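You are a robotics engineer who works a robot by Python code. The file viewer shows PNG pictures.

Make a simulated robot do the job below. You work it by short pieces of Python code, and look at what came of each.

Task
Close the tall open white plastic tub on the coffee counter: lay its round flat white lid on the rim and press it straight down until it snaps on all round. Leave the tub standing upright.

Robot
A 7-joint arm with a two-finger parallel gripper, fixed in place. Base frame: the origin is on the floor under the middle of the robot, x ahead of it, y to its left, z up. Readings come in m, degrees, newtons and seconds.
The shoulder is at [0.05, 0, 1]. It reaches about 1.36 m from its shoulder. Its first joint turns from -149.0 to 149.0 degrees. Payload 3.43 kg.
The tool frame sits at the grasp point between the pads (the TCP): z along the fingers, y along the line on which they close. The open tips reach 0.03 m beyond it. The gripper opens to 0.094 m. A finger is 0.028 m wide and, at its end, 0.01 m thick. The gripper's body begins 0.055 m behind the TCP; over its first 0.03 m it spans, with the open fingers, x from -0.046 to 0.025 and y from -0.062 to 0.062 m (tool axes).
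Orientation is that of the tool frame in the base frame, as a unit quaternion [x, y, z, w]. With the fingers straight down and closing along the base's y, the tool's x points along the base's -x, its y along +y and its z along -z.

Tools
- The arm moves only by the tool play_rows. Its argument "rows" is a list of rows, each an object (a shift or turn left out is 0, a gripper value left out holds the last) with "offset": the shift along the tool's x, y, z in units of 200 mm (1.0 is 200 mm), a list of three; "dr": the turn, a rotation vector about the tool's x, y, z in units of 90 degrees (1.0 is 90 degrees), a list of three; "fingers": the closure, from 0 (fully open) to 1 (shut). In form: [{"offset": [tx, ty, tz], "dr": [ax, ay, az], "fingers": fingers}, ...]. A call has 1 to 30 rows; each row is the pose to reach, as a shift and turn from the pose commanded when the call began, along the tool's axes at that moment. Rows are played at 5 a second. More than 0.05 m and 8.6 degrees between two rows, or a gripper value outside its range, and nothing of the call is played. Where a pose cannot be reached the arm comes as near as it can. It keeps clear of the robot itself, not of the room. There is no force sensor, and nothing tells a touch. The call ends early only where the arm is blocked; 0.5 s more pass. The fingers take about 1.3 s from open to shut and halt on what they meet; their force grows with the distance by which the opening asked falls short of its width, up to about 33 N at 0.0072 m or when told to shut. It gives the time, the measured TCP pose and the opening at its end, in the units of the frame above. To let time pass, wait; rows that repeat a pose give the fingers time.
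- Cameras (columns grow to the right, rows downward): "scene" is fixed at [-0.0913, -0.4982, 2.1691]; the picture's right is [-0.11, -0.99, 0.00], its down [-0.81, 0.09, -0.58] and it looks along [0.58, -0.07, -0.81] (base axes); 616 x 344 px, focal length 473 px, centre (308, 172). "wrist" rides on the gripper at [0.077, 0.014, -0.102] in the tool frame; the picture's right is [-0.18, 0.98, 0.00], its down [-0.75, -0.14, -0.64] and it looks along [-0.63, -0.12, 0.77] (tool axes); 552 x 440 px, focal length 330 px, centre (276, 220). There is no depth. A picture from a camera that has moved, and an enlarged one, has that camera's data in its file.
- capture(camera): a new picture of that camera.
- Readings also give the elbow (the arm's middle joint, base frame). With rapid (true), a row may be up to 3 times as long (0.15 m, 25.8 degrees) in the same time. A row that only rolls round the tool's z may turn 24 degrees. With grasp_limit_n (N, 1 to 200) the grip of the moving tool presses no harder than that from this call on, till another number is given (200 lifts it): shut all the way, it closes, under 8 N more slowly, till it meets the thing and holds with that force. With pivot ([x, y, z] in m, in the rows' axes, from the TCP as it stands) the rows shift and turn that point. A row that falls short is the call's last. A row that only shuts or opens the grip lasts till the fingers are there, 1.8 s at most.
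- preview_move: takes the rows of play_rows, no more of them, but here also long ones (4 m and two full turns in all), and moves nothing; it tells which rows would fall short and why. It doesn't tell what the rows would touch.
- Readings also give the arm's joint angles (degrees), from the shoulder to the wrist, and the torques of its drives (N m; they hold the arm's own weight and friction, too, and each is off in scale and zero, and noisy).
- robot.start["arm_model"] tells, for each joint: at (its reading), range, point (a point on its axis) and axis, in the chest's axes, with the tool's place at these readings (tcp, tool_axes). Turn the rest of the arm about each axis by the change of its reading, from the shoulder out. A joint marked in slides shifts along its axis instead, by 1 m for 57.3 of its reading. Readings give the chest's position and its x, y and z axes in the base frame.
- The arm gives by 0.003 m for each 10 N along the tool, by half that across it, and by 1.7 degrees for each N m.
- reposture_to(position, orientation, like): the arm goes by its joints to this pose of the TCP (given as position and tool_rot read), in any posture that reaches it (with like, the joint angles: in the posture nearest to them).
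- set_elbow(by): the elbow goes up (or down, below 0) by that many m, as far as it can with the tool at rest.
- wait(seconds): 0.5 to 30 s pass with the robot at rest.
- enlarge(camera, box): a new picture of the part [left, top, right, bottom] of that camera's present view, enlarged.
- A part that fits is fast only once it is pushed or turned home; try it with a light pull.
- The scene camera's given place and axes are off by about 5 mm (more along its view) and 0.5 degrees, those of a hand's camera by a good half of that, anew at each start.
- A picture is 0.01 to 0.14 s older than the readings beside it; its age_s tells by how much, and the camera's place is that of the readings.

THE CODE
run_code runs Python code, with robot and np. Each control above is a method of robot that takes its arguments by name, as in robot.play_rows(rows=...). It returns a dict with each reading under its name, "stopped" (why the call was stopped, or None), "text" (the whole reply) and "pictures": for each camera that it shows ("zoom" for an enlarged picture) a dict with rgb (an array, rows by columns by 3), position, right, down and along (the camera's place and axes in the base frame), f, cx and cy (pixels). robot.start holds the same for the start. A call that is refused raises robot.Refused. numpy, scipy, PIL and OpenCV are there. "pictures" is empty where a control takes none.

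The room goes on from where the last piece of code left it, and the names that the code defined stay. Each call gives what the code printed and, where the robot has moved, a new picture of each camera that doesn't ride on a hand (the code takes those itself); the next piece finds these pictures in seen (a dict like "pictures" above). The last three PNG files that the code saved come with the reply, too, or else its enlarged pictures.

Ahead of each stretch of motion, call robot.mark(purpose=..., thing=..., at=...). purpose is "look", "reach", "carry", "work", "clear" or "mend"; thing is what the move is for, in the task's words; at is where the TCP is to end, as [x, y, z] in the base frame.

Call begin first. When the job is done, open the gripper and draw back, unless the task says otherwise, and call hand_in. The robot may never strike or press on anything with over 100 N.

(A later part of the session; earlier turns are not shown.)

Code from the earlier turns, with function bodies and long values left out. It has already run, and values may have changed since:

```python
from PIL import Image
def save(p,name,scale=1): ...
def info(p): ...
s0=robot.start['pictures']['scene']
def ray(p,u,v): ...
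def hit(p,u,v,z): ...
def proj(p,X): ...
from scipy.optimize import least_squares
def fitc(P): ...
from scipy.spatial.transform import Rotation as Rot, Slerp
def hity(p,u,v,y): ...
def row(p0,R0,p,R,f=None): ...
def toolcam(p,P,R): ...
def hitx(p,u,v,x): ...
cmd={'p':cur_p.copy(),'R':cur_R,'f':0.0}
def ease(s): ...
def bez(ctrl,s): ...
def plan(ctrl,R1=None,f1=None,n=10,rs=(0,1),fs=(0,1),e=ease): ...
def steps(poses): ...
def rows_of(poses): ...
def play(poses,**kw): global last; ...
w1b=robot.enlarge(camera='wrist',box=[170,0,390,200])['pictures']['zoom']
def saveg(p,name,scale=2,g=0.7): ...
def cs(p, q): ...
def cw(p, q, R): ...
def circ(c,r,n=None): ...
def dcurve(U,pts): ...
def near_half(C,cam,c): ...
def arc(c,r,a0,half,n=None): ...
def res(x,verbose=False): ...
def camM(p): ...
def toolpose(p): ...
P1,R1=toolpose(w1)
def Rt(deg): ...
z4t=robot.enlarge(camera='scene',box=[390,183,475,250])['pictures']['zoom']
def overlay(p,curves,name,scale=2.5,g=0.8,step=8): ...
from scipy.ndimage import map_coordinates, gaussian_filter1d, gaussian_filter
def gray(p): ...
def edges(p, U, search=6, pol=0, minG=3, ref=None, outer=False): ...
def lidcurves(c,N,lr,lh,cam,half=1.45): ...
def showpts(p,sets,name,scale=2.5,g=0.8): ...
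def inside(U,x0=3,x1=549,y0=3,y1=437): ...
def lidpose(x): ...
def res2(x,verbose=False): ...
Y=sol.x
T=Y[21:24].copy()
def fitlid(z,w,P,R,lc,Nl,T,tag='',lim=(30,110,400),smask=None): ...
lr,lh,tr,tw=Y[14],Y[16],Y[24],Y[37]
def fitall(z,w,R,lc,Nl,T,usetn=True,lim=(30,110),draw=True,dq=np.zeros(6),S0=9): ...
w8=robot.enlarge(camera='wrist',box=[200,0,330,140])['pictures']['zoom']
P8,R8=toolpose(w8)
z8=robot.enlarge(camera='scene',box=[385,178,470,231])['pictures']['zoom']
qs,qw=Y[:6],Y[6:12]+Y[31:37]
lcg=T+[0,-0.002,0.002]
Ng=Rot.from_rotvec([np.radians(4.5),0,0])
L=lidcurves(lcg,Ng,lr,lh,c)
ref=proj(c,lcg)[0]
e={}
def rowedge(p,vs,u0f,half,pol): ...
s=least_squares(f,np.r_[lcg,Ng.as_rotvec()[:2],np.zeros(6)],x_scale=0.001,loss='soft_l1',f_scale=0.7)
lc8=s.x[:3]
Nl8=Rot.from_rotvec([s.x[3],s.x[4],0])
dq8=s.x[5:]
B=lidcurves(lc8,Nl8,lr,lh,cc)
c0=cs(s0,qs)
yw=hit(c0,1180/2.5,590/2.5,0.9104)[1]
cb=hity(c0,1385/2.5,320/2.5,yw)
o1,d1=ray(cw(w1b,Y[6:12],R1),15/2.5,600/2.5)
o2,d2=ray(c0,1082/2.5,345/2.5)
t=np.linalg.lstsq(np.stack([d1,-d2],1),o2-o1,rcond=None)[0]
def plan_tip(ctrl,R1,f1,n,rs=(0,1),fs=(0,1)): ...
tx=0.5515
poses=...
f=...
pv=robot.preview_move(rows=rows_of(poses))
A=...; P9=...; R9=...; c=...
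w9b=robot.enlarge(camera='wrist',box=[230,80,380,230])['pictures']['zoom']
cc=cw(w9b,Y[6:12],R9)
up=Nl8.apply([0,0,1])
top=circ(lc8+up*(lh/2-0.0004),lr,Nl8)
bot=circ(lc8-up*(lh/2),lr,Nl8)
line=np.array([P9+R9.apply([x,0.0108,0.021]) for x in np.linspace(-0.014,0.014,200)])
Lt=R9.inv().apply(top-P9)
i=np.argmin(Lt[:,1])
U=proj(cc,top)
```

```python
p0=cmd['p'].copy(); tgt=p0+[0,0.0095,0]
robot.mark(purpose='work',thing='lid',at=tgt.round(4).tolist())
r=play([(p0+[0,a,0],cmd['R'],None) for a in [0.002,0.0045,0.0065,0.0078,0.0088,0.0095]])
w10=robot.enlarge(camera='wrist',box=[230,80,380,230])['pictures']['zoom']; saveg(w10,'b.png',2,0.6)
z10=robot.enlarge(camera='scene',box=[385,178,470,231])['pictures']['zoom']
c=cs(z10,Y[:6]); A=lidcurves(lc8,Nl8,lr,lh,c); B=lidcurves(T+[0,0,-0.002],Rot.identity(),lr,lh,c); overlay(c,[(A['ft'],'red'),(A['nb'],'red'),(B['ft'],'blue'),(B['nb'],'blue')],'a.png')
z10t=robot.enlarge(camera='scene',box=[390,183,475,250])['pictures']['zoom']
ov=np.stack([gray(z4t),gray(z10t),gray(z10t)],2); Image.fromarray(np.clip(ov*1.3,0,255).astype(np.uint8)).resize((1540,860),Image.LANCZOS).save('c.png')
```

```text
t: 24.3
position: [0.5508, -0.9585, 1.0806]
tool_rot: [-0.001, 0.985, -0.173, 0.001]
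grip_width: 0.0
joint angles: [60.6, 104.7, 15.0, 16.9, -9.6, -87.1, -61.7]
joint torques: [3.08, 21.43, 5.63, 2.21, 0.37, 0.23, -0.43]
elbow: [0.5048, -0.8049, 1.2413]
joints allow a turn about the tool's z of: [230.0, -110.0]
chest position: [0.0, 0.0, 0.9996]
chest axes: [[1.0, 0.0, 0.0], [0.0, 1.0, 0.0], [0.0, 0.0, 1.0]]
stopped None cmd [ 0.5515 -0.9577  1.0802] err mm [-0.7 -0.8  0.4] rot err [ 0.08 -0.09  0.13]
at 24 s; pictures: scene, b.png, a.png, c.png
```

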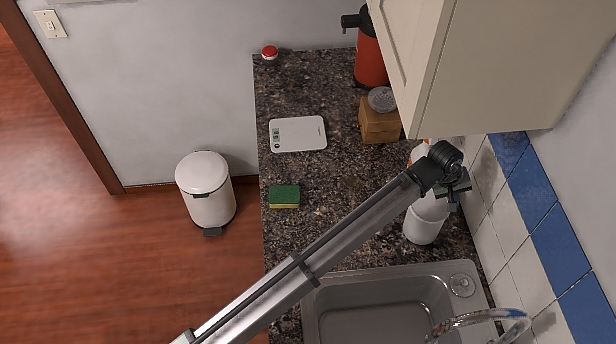

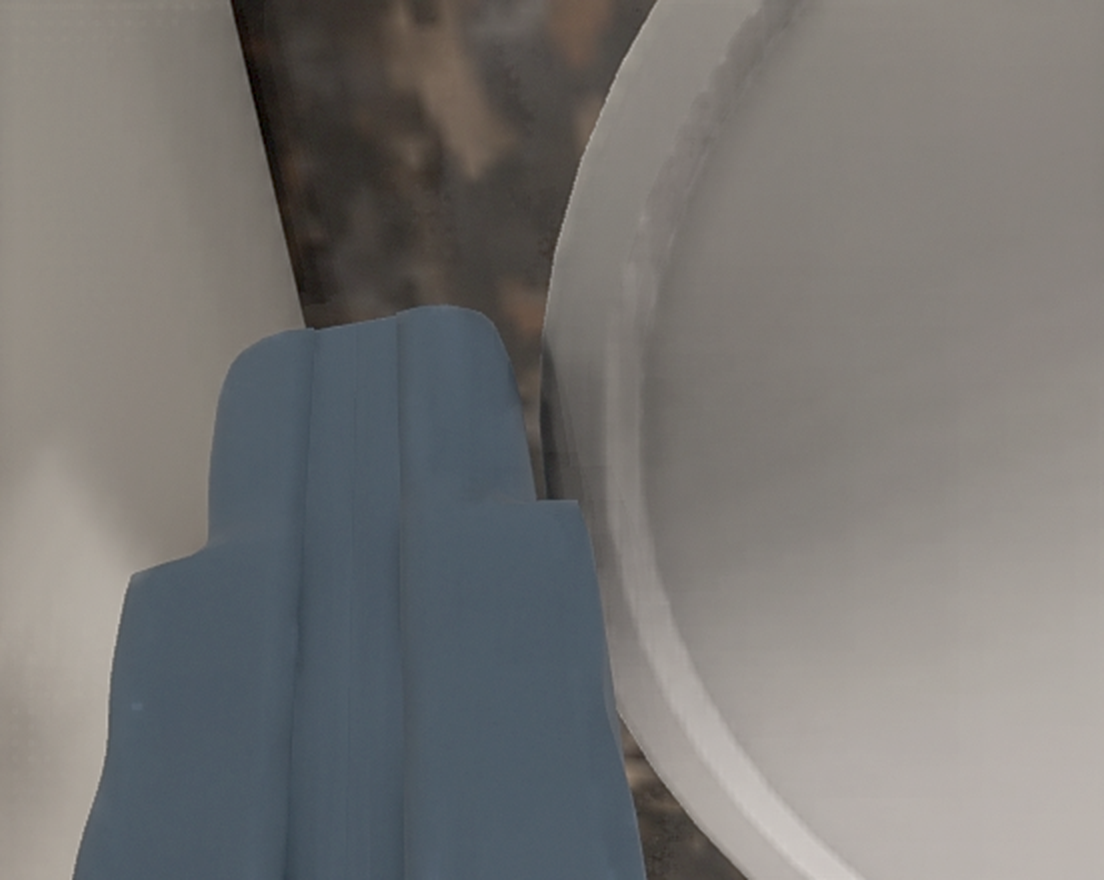

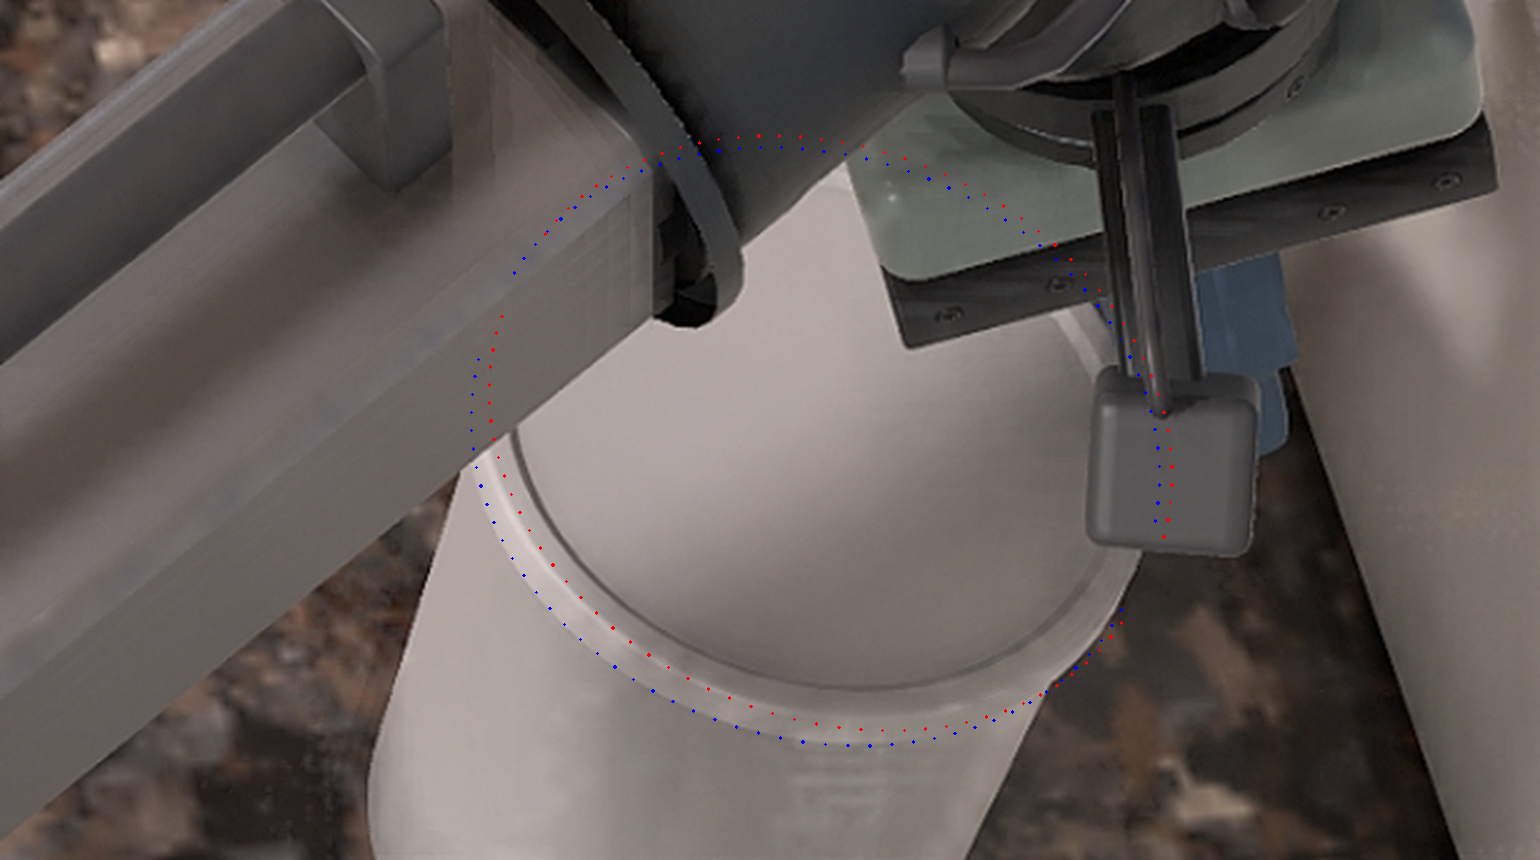

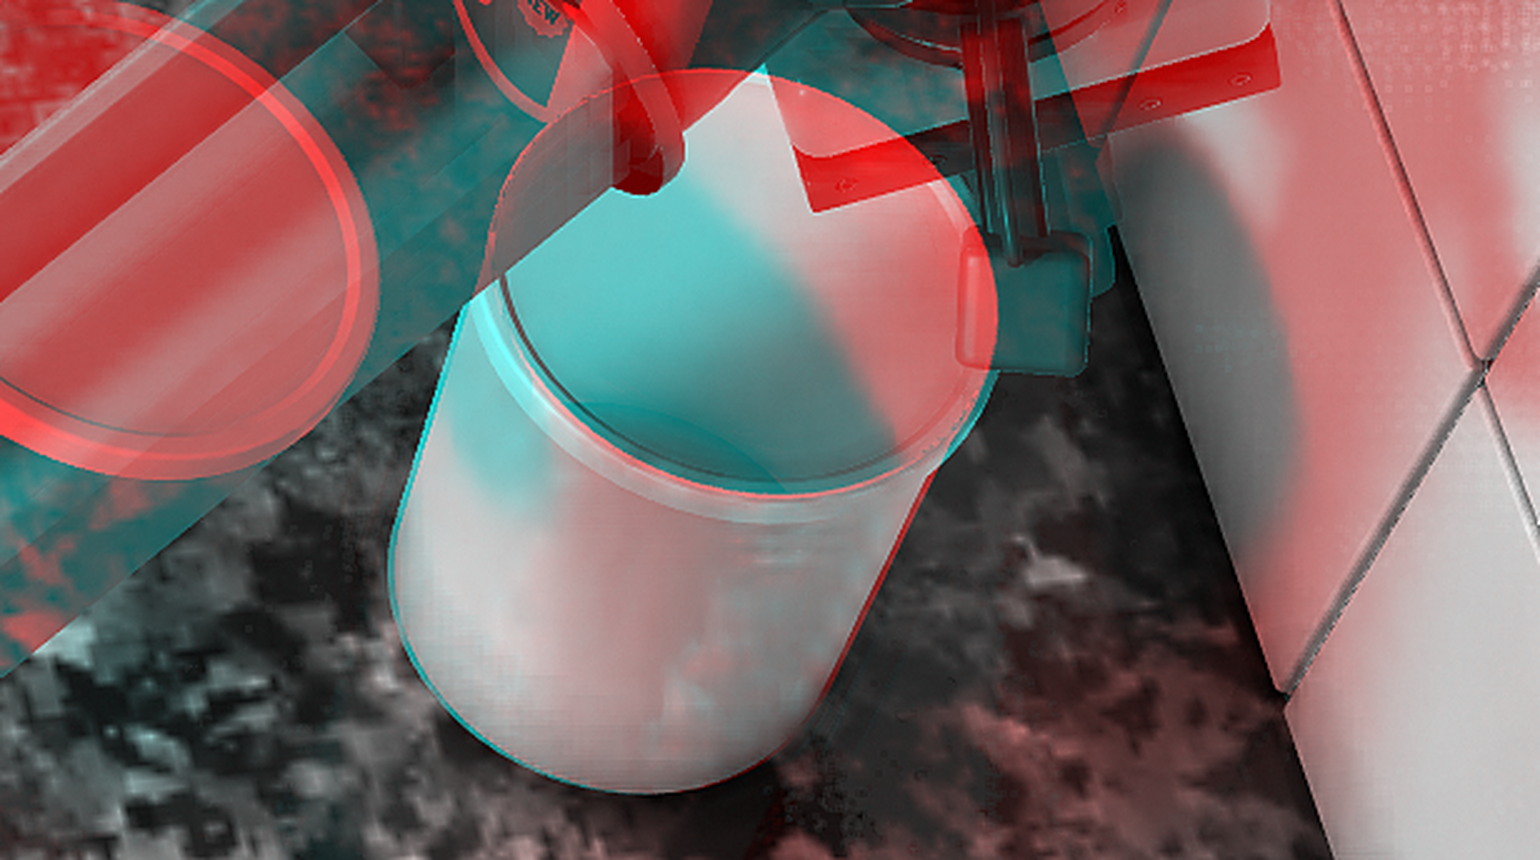

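```python
qs=Y[:6]; zc=Y[15]
def tub_edges(p,Tc,br):
    c=cs(p,qs); B=np.array([Tc[0],Tc[1],zc+0.002]); a=near_half(None,c,B); ref=proj(c,B+[0,0,0.03])[0]
    return edges(p,proj(c,arc(B,br,a,1.4))[::8],5,-1,4,ref)
def fit_base(p,Tc,br=None):
    c=cs(p,qs); e=tub_edges(p,Tc,Y[25] if br is None else br)
    s=least_squares(lambda x:dcurve(proj(c,circ([x[0],x[1],zc+0.002],x[2] if br is None else br)),e),[Tc[0],Tc[1],Y[25]],x_scale=0.001,loss='soft_l1',f_scale=0.5)
    return s.x
b0=fit_base(z4t,T); b1=fit_base(z10t,T+[0,0.0018,0],b0[2]); print(b0,b1,(b1-b0)*1000)
T2=T+np.r_[(b1-b0)[:2],0]
# recess floor circle: calibrate on the unoccluded picture z8, then use it for the lid's height
def recess_edges(p,lc,N,rr,rz,half=1.25,S=4):
    c=cs(p,qs); ctr=lc+N.apply([0,0,rz]); a=near_half(None,c,ctr)-0.15; ref=proj(c,ctr)[0]
    return edges(p,proj(c,arc(ctr,rr,a,half,N))[::8],S,1,2,ref)
c=cs(z8,qs); e8=recess_edges(z8,lc8,Nl8,0.0518,lh/2)
s=least_squares(lambda x:dcurve(proj(c,circ(lc8+Nl8.apply([0,0,x[1]]),x[0],Nl8)),e8),[0.0518,lh/2],x_scale=0.001,loss='soft_l1',f_scale=0.5); rr,rz=s.x; print('inner top edge r,z',s.x,np.abs(s.fun).mean())
def lid_height(p,Tc,z0=-0.001,half=1.0):
    c=cs(p,qs); e=recess_edges(p,Tc+[0,0,z0],Rot.identity(),rr,rz,half,5)
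    s=least_squares(lambda x:dcurve(proj(c,circ(Tc+[0,0,x[0]+rz],rr)),e),[z0],x_scale=0.001,loss='soft_l1',f_scale=0.5)
    s2=least_squares(lambda x:dcurve(proj(c,circ(Tc+[x[0],x[1],z0+rz],rr)),e),[0,0],x_scale=0.001,loss='soft_l1',f_scale=0.5)
    print('lid mid height over rim mm',(s.x*1000).round(2),'n',len(e),'res',np.abs(s.fun).mean().round(2),'| xy if z0',(s2.x*1000).round(2),np.abs(s2.fun).mean().round(2))
    return s.x[0],e
h10,e=lid_height(z10,T2); showpts(z10,[(e,'red')],'a.png'); print(T2)
```

```text
[ 0.55107921 -0.89948861  0.051664  ] [ 0.55116219 -0.8978237   0.05194804] [0.08297628 1.66490657 0.28403583]
inner top edge r,z [0.05179441 0.00352305] 0.3632824000003768
lid mid height over rim mm [-0.19] n 45 res 0.65 | xy if z0 [ 0.03 -0.77] 0.14
[ 0.55101696 -0.89766635  1.05305411]
at 24 s; pictures: a.png
```

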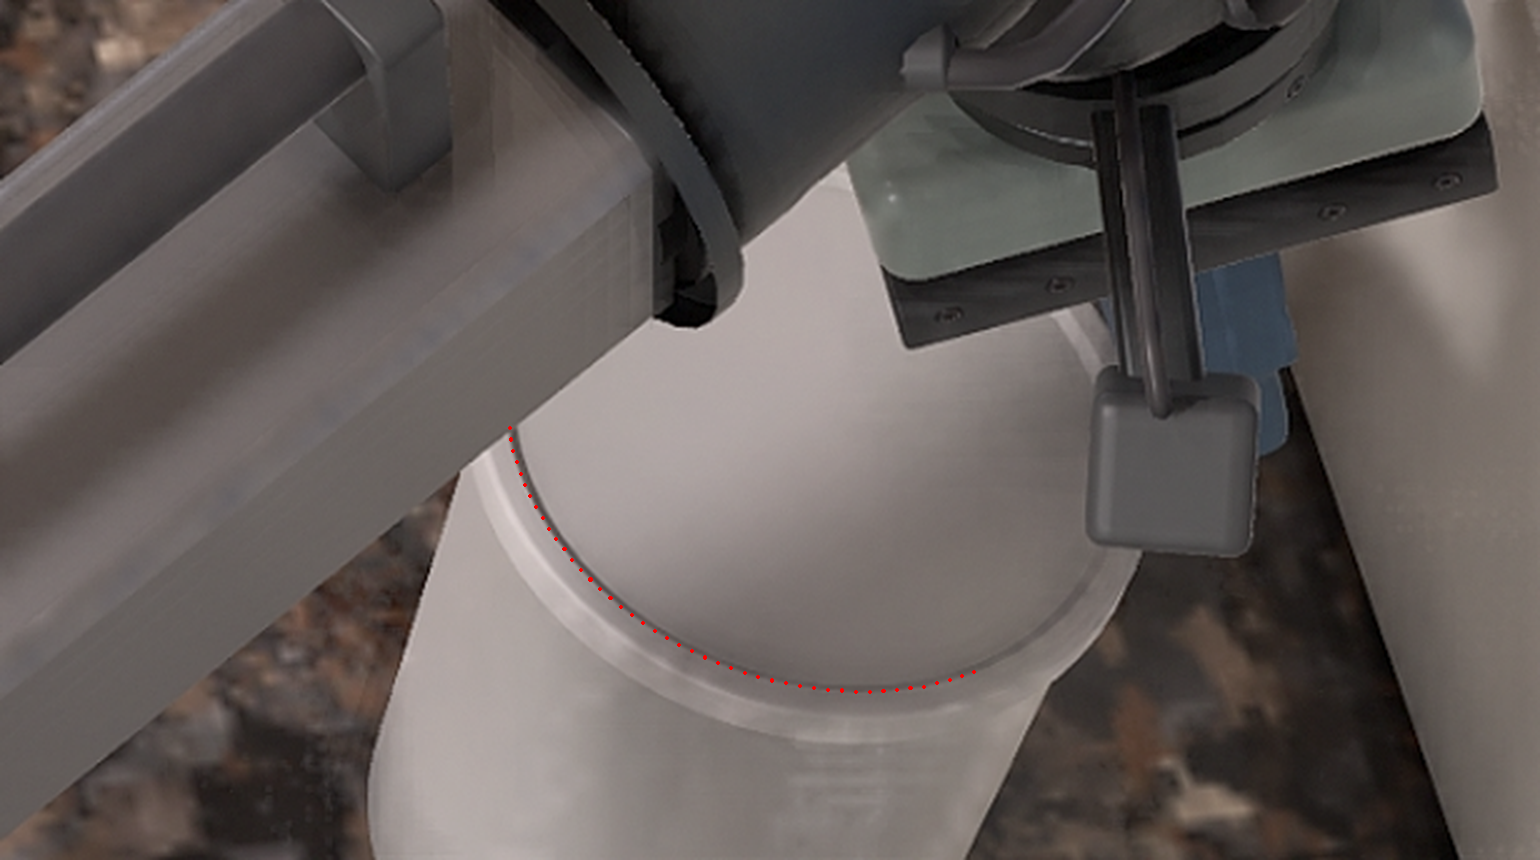

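```python
cx_,cy_=0.5513,-0.8972
tip0=cmd['p']+cmd['R'].apply([0,0,0.03])
poses=plan_tip([[cx_,tip0[1]-0.006,1.10],[cx_,cy_,1.11],[cx_,cy_,1.066]],Rt(90),None,12,rs=(0.25,0.9))
print(steps(poses))
for p,R,f in poses: print((p+R.apply([0,0,0.03])).round(3),'low corner',(p+R.apply([0,0.0108,0.03])).round(4)[1:])
pv=robot.preview_move(rows=rows_of(poses)); print(pv['text'])
if 'every row is in reach' in pv['text']:
    robot.mark(purpose='reach',thing='lid',at=poses[-1][0].round(4).tolist())
    r=play(poses)
    w11=robot.capture(camera='wrist')['pictures']['wrist']; saveg(w11,'b.png',2,0.8)
    P11,R11=toolpose(w11); print(P11,np.degrees((R11*cmd['R'].inv()).as_rotvec()))
    z11=robot.enlarge(camera='scene',box=[385,178,470,231])['pictures']['zoom']
    z11t=robot.enlarge(camera='scene',box=[390,183,475,250])['pictures']['zoom']
    print((fit_base(z11t,T2,b0[2])-b0)*1000)
    h11,e=lid_height(z11,T2); showpts(z11,[(e,'red')],'a.png')
```

```text
(np.float64(0.01252800439026627), np.float64(3.784622127817391))
[ 0.551 -0.968  1.055] low corner [-0.9581  1.0511]
[ 0.551 -0.968  1.062] low corner [-0.9579  1.0583]
[ 0.551 -0.965  1.072] low corner [-0.9552  1.068 ]
[ 0.551 -0.959  1.081] low corner [-0.9485  1.0779]
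[ 0.551 -0.948  1.089] low corner [-0.9378  1.0861]
[ 0.551 -0.935  1.094] low corner [-0.9243  1.091 ]
[ 0.551 -0.921  1.094] low corner [-0.9107  1.0918]
[ 0.551 -0.91   1.09 ] low corner [-0.8992  1.0885]
[ 0.551 -0.902  1.083] low corner [-0.8914  1.0822]
[ 0.551 -0.898  1.075] low corner [-0.8876  1.0748]
[ 0.551 -0.897  1.069] low corner [-0.8865  1.0685]
[ 0.551 -0.897  1.066] low corner [-0.8864  1.066 ]
every row is in reach
t: 27.1
position: [0.5505, -0.8975, 1.0958]
tool_rot: [-0.001, 1.0, -0.001, 0.002]
grip_width: 0.0
joint angles: [60.9, 106.1, 15.4, 17.2, 0.1, -105.9, -60.9]
joint torques: [2.48, 21.97, 6.63, 2.68, 0.76, 0.05, -0.51]
elbow: [0.504, -0.8138, 1.2684]
joints allow a turn about the tool's z of: [230.0, -110.0]
chest position: [0.0, 0.0, 0.9996]
chest axes: [[1.0, 0.0, 0.0], [0.0, 1.0, 0.0], [0.0, 0.0, 1.0]]
stopped None cmd [ 0.5513 -0.8972  1.096 ] err mm [-0.8 -0.3 -0.2] rot err [-0.11 -0.23  0.11]
[ 0.55028617 -0.89650146  1.09563067] [-0.13974979 -0.1458688   0.10921591]
[0.08364547 1.66438222 0.28403583]
lid mid height over rim mm [-1.09] n 46 res 0.25 | xy if z0 [-0.2  -0.14] 0.09
at 27 s; pictures: scene, b.png, a.png
```

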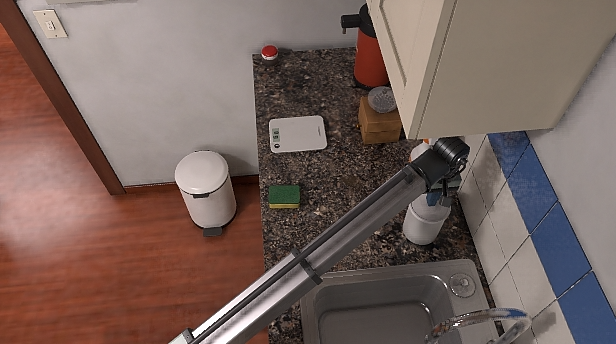

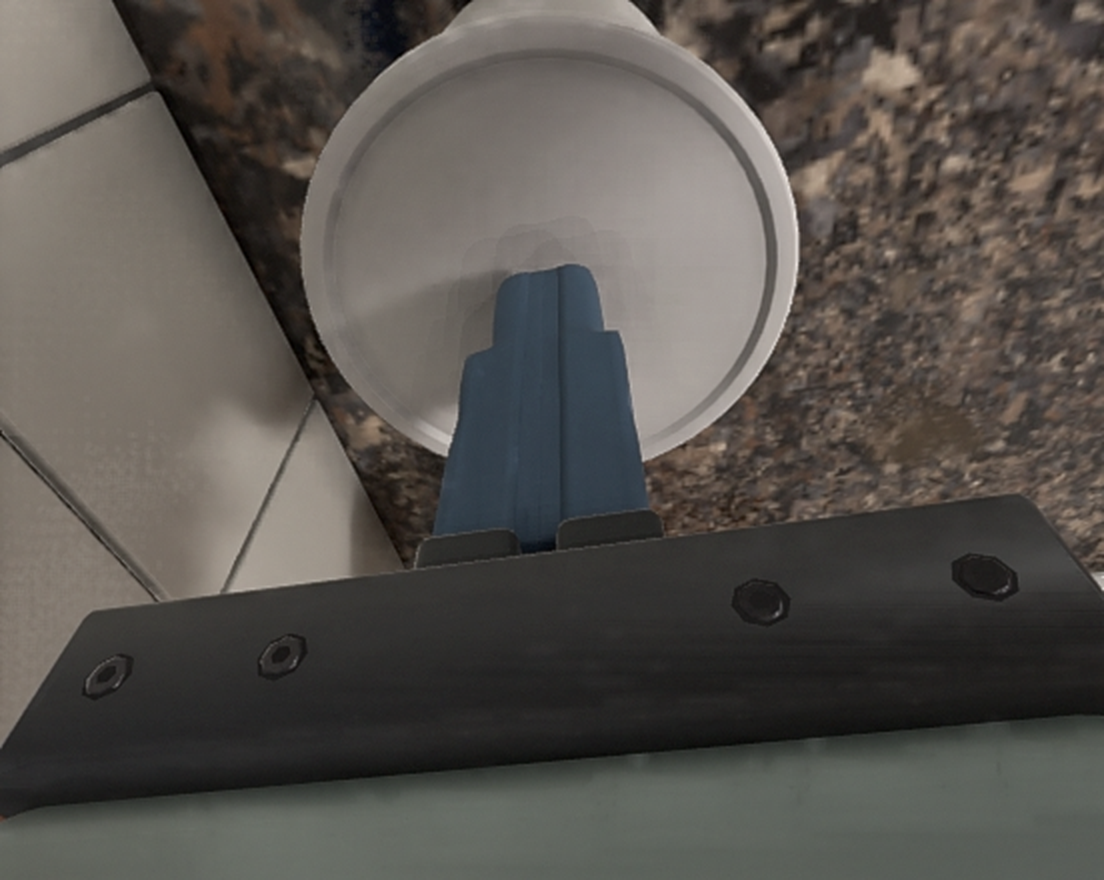

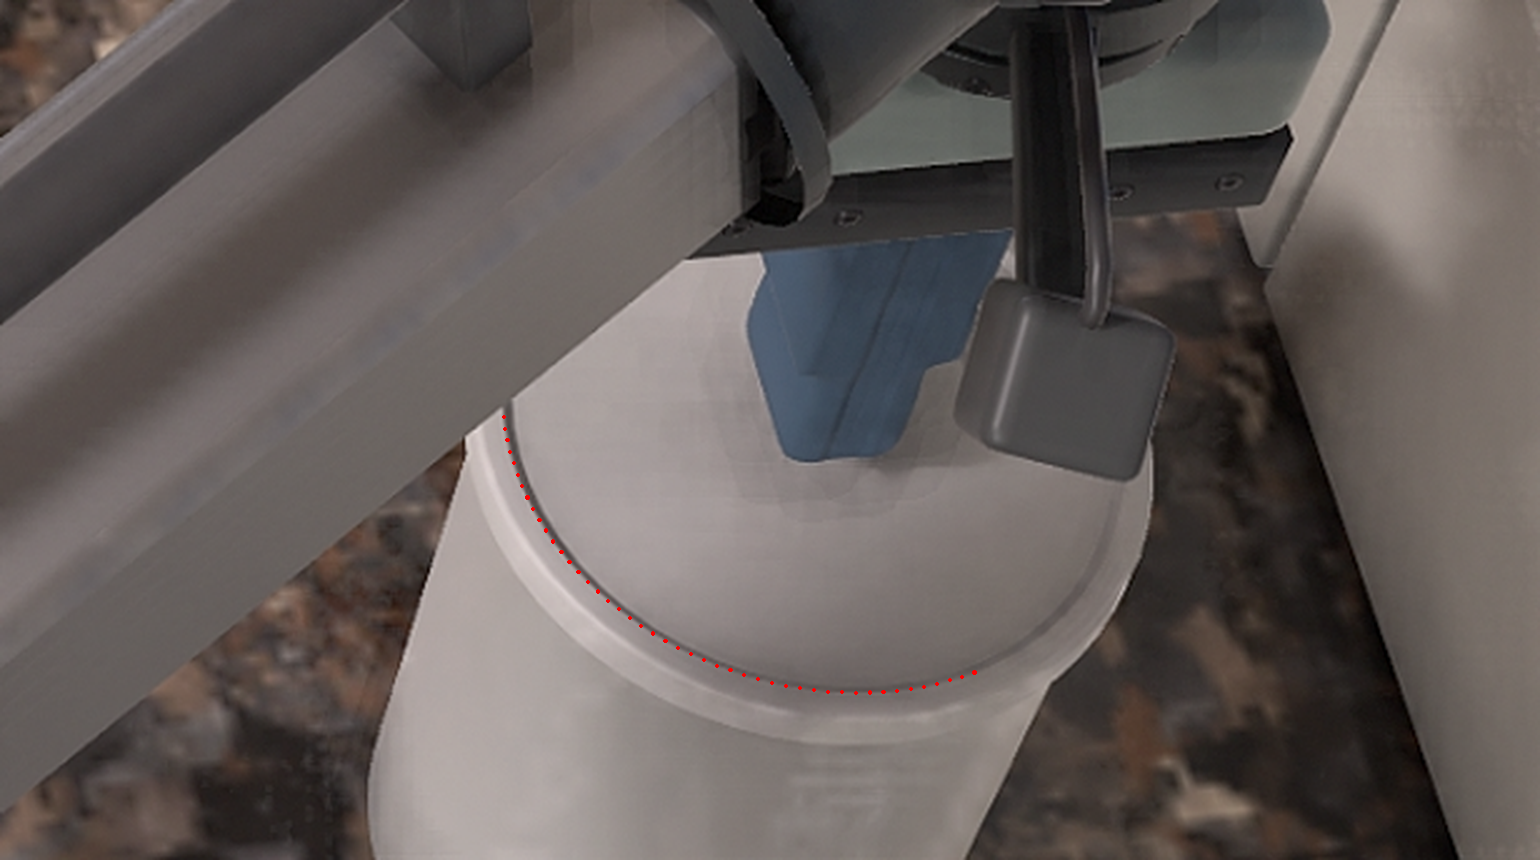

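```python
p0=cmd['p'].copy(); tq0=np.array(last['joint torques']); hover=p0.copy()
tgt=p0+[0,0,-0.022]
robot.mark(purpose='work',thing='lid',at=tgt.round(4).tolist())
r=play([(p0+[0,0,-a/1000],cmd['R'],None) for a in [2.5,6,9,11.5,14,16.5,19,21,22]])
print('dtorque',np.array(r['joint torques'])-tq0)
w12=robot.capture(camera='wrist')['pictures']['wrist']; saveg(w12,'b.png',2,0.8)
P12,R12=toolpose(w12); print(P12,np.degrees((R12*cmd['R'].inv()).as_rotvec()))
z12=robot.enlarge(camera='scene',box=[385,178,470,231])['pictures']['zoom']
z12t=robot.enlarge(camera='scene',box=[390,183,475,250])['pictures']['zoom']
print((fit_base(z12t,T2,b0[2])-b0)*1000)
h12,e=lid_height(z12,T2,-0.002); showpts(z12,[(e,'red')],'a.png')
```

```text
t: 29.2
position: [0.5507, -0.8966, 1.0856]
tool_rot: [-0.001, 1.0, -0.002, 0.002]
grip_width: 0.0
joint angles: [60.8, 105.5, 15.3, 17.1, 0.1, -105.2, -60.9]
joint torques: [4.61, 1.2, 1.04, -1.51, 0.64, 0.29, -0.44]
elbow: [0.5025, -0.8122, 1.2566]
joints allow a turn about the tool's z of: [230.0, -110.0]
chest position: [-0.0008, -0.0003, 1.0009]
chest axes: [[1.0, 0.0, 0.0005], [0.0, 1.0, -0.0008], [-0.0005, 0.0008, 1.0]]
stopped None cmd [ 0.5513 -0.8972  1.074 ] err mm [-0.6  0.6 11.6] rot err [-0.23 -0.23  0.11]
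dtorque [  2.13 -20.77  -5.59  -4.19  -0.12   0.24   0.07]
[ 0.5503928  -0.89540519  1.08493622] [-0.19771461 -0.13942219  0.18298253]
[0.24745996 2.20574414 0.28403583]
lid mid height over rim mm [-1.65] n 45 res 0.42 | xy if z0 [0.43 0.22] 0.09
at 29 s; pictures: scene, b.png, a.png
```

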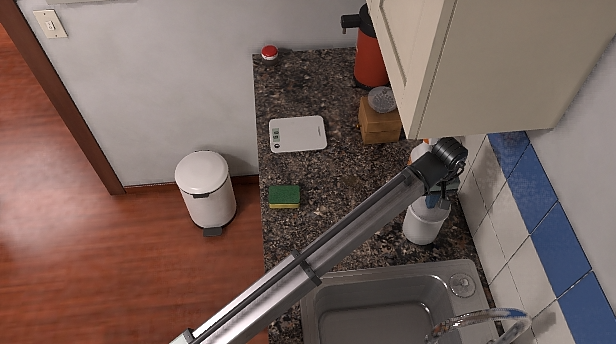

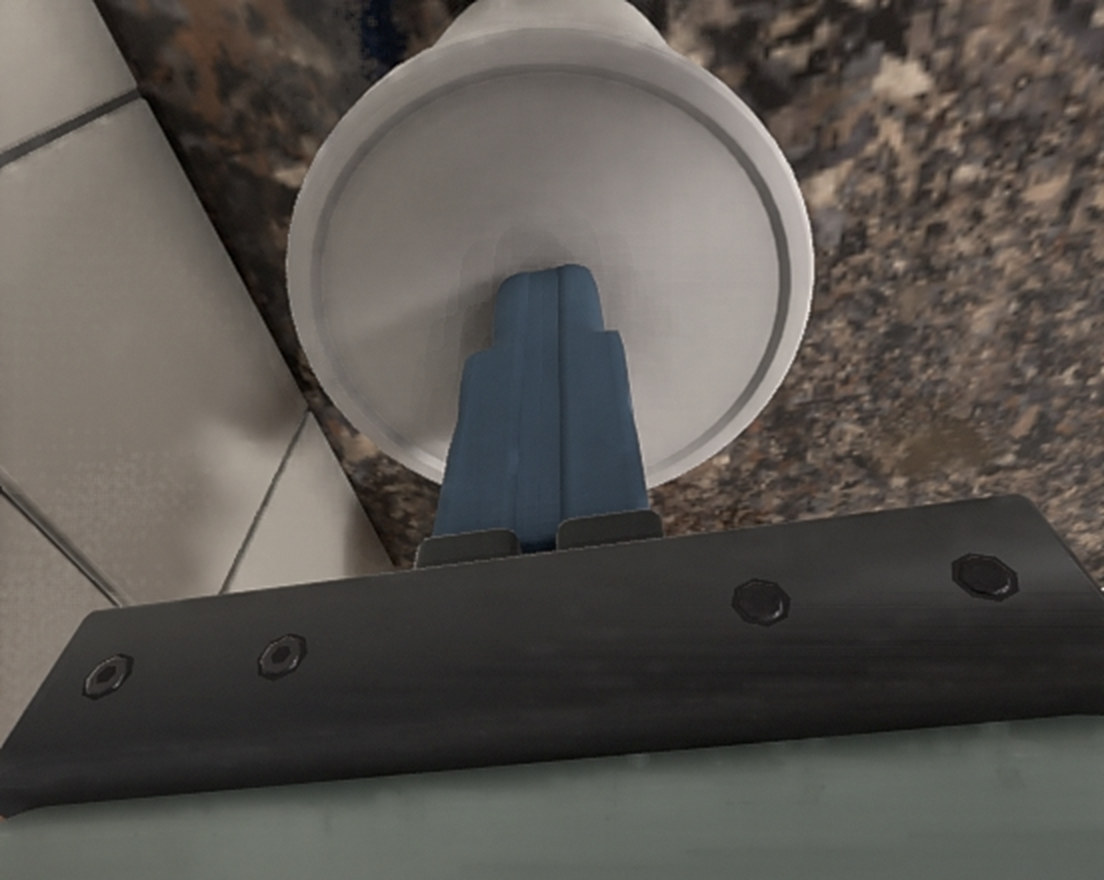

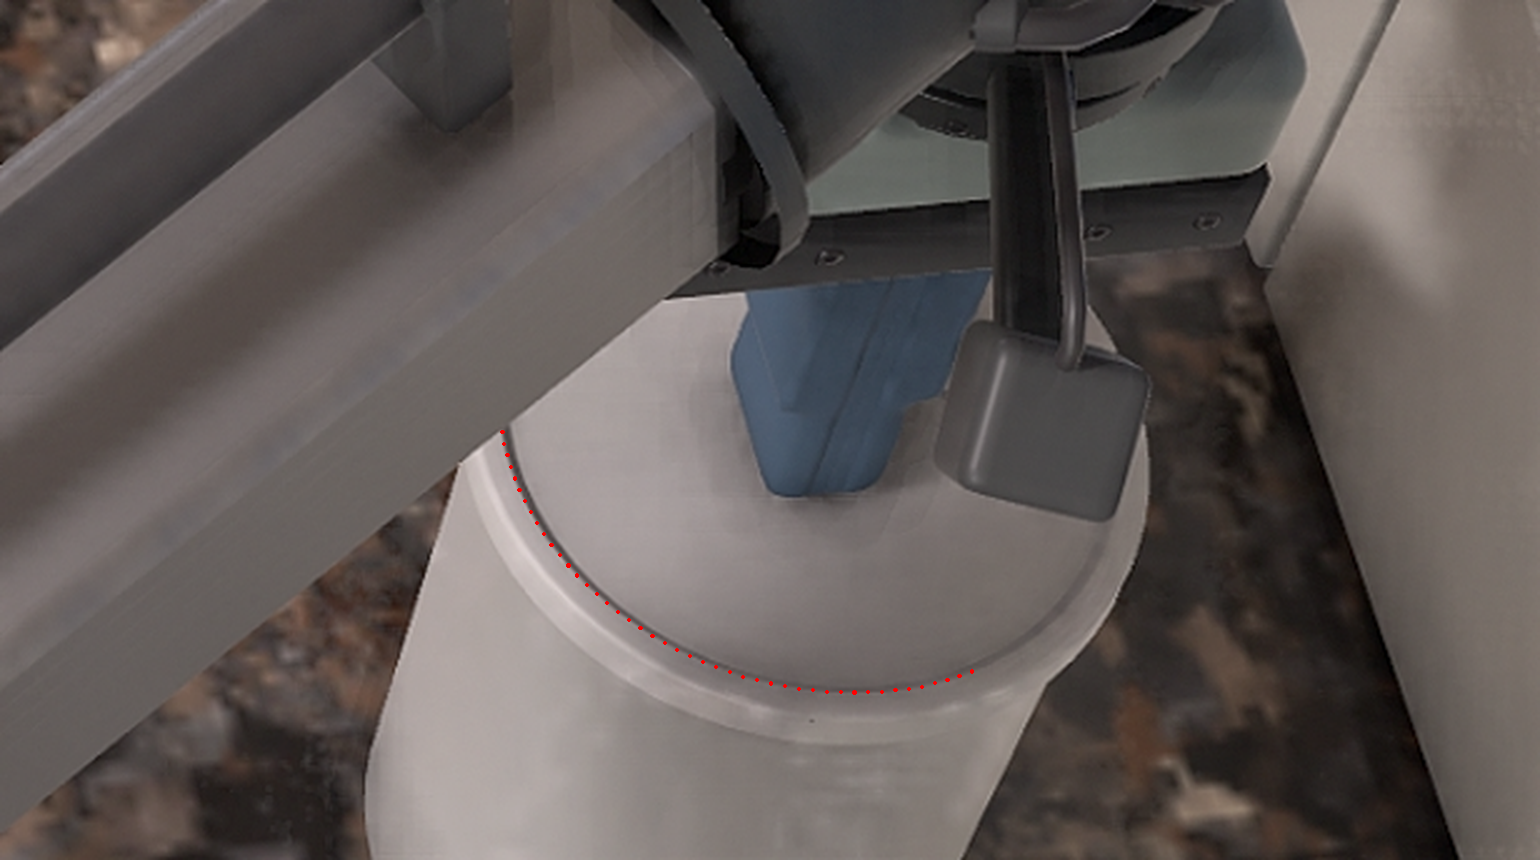

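```python
p0=cmd['p'].copy()
tgt=p0+[0,0,-0.010]
robot.mark(purpose='work',thing='lid',at=tgt.round(4).tolist())
r=play([(p0+[0,0,-a/1000],cmd['R'],None) for a in [2,4.5,7,9,10]])
print('dtorque',np.array(r['joint torques'])-tq0)
w13=robot.capture(camera='wrist')['pictures']['wrist']
P13,R13=toolpose(w13); print(P13,np.degrees((R13*cmd['R'].inv()).as_rotvec()))
z13=robot.enlarge(camera='scene',box=[385,178,470,231])['pictures']['zoom']
z13t=robot.enlarge(camera='scene',box=[390,183,475,250])['pictures']['zoom']
def state(z,zt_,z0=-0.0015):
    b=fit_base(zt_,T2,b0[2]); print('base shift mm',((b-b0)*1000)[:2].round(2)); Tn=T+np.r_[(b-b0)[:2],0]
    return lid_height(z,Tn,z0)
print('before'); state(z11,z11t); print('20N'); state(z12,z12t); print('now'); h13,e=state(z13,z13t); showpts(z13,[(e,'red')],'a.png')
ov=np.stack([gray(z11t),gray(z13t),gray(z13t)],2); Image.fromarray(np.clip(ov*1.3,0,255).astype(np.uint8)).resize((1540,860),Image.LANCZOS).save('c.png')
```

```text
t: 30.3
position: [0.5507, -0.8965, 1.0854]
tool_rot: [-0.001, 1.0, -0.003, 0.003]
grip_width: 0.0
joint angles: [60.8, 105.4, 15.3, 17.1, 0.1, -105.1, -61.0]
joint torques: [6.13, -13.37, -1.14, -4.0, 0.31, 0.32, -0.54]
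elbow: [0.5045, -0.8138, 1.2559]
joints allow a turn about the tool's z of: [230.0, -110.0]
chest position: [-0.0004, 0.0022, 1.0]
chest axes: [[1.0, 0.0, 0.0008], [0.0, 1.0, -0.0014], [-0.0008, 0.0014, 1.0]]
stopped None cmd [ 0.5513 -0.8972  1.064 ] err mm [-0.6  0.7 21.4] rot err [-0.34 -0.34  0.11]
dtorque [ 3.650e+00 -3.534e+01 -7.770e+00 -6.680e+00 -4.500e-01  2.700e-01
 -3.000e-02]
[ 0.55029385 -0.89529843  1.08474004] [-0.31814548 -0.19406869  0.19817199]
before
base shift mm [0.08 1.66]
lid mid height over rim mm [-1.07] n 46 res 0.25 | xy if z0 [ 0.08 -0.32] 0.11
20N
base shift mm [0.25 2.21]
lid mid height over rim mm [-1.35] n 45 res 0.15 | xy if z0 [-0.01 -0.16] 0.1
now
base shift mm [0.23 2.2 ]
lid mid height over rim mm [-1.6] n 45 res 0.15 | xy if z0 [-0.12 -0.05] 0.11
at 30 s; pictures: scene, a.png, c.png
```

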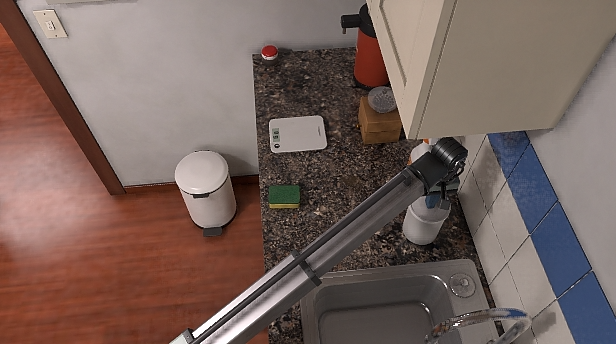

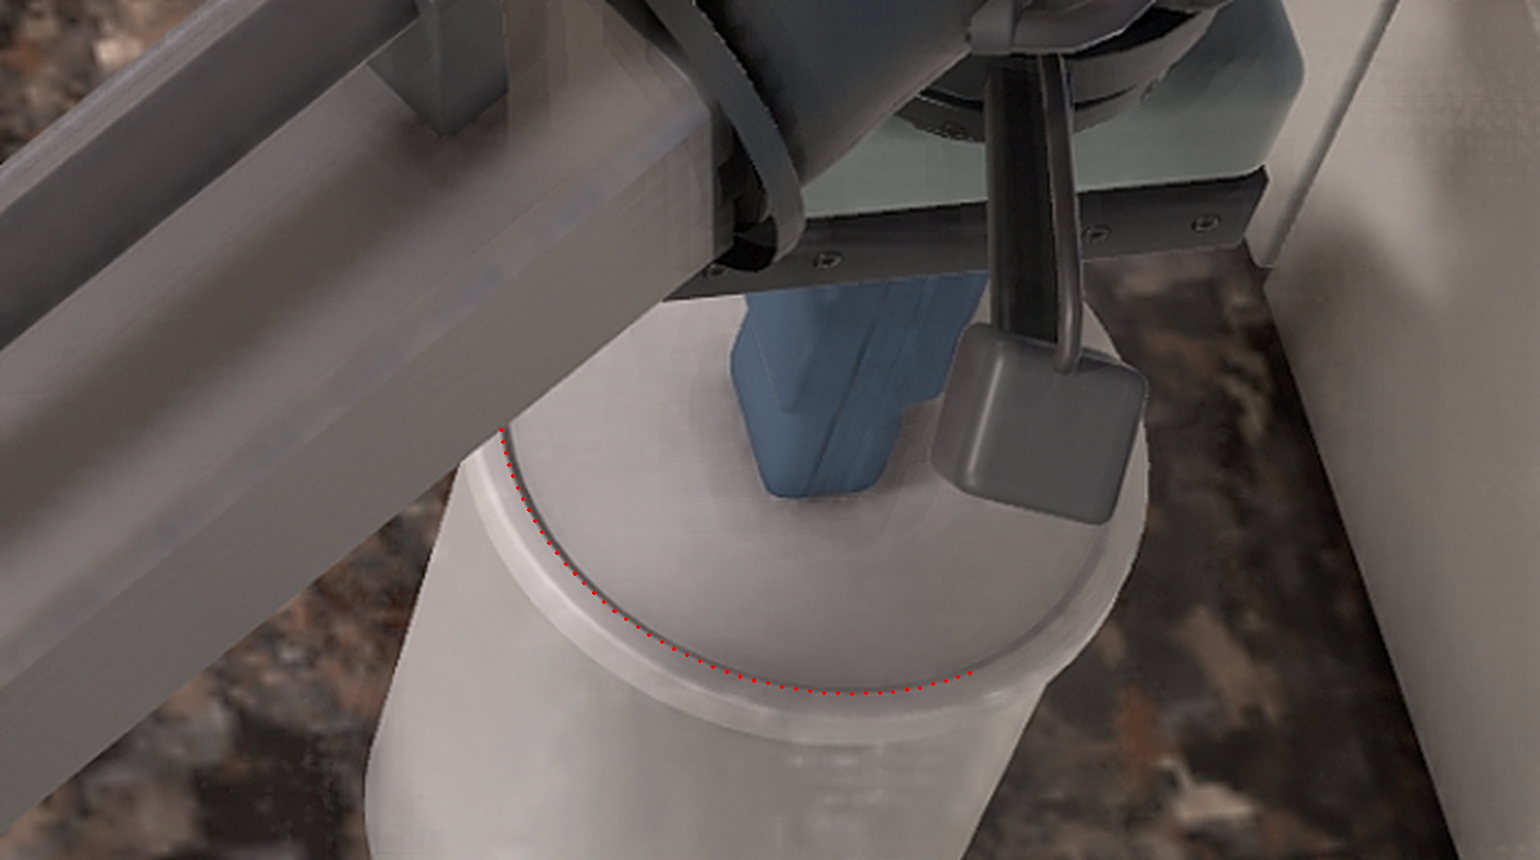

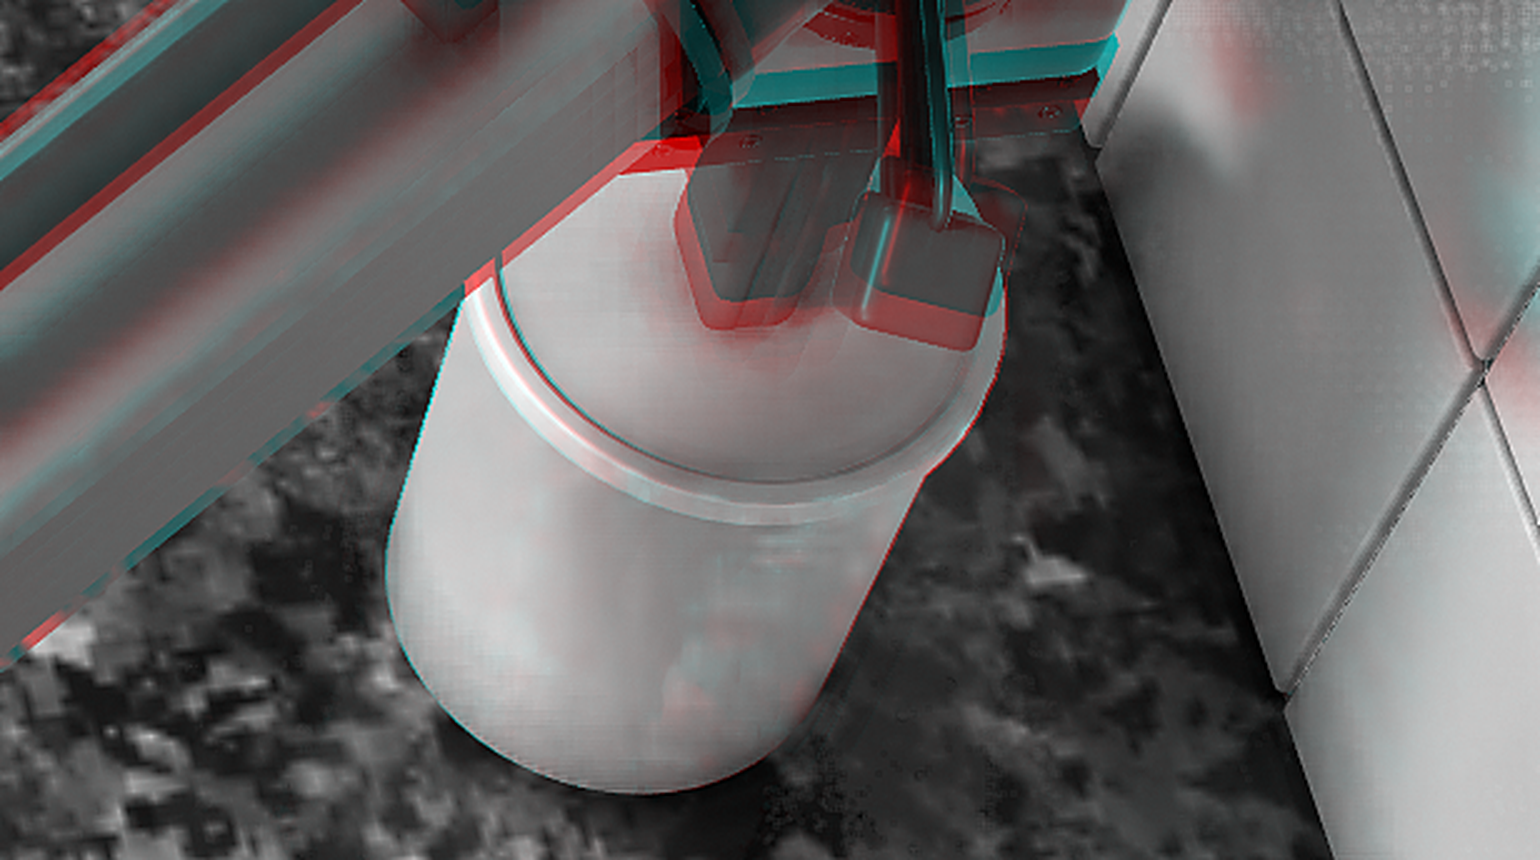

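```python
p0=cmd['p'].copy()
tgt=p0+[0,0,-0.013]
robot.mark(purpose='work',thing='lid',at=tgt.round(4).tolist())
r=play([(p0+[0,0,-a/1000],cmd['R'],None) for a in [2,5,8,11,13]])
print('dtorque',np.array(r['joint torques'])-tq0)
w14=robot.capture(camera='wrist')['pictures']['wrist']
P14,R14=toolpose(w14); print(P14,np.degrees((R14*cmd['R'].inv()).as_rotvec()))
z14=robot.enlarge(camera='scene',box=[385,178,470,231])['pictures']['zoom']
z14t=robot.enlarge(camera='scene',box=[390,183,475,250])['pictures']['zoom']
h14,e=state(z14,z14t,-0.002); showpts(z14,[(e,'red')],'a.png')
```

```text
t: 31.3
position: [0.5501, -0.8988, 1.0847]
tool_rot: [-0.002, 1.0, -0.003, 0.002]
grip_width: 0.0135
joint angles: [60.8, 105.5, 15.3, 17.1, -0.1, -105.1, -61.0]
joint torques: [2.5, 14.23, 3.52, 0.36, 1.0, -0.02, -0.42]
elbow: [0.5048, -0.8119, 1.2586]
joints allow a turn about the tool's z of: [230.0, -110.0]
chest position: [-0.0004, 0.0001, 0.9993]
chest axes: [[1.0, 0.0, 0.0002], [0.0, 1.0, -0.0003], [-0.0002, 0.0003, 1.0]]
stopped in row 3: the arm was blocked; the commanded pose is now the measured one
stopped stopped in row 3: the arm was blocked; the commanded pose is now the measured one cmd [ 0.5513 -0.8972  1.051 ] err mm [-1.2 -1.6 33.7] rot err [-0.34 -0.23  0.23]
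dtorque [ 0.02 -7.74 -3.11 -2.32  0.24 -0.07  0.09]
[ 0.55074991 -0.89702537  1.0866104 ] [-0.28669684 -0.17783004  0.13678521]
base shift mm [1.09 0.98]
lid mid height over rim mm [-1.01] n 46 res 0.25 | xy if z0 [ 0.38 -0.51] 0.11
at 31 s; pictures: scene, a.png
```

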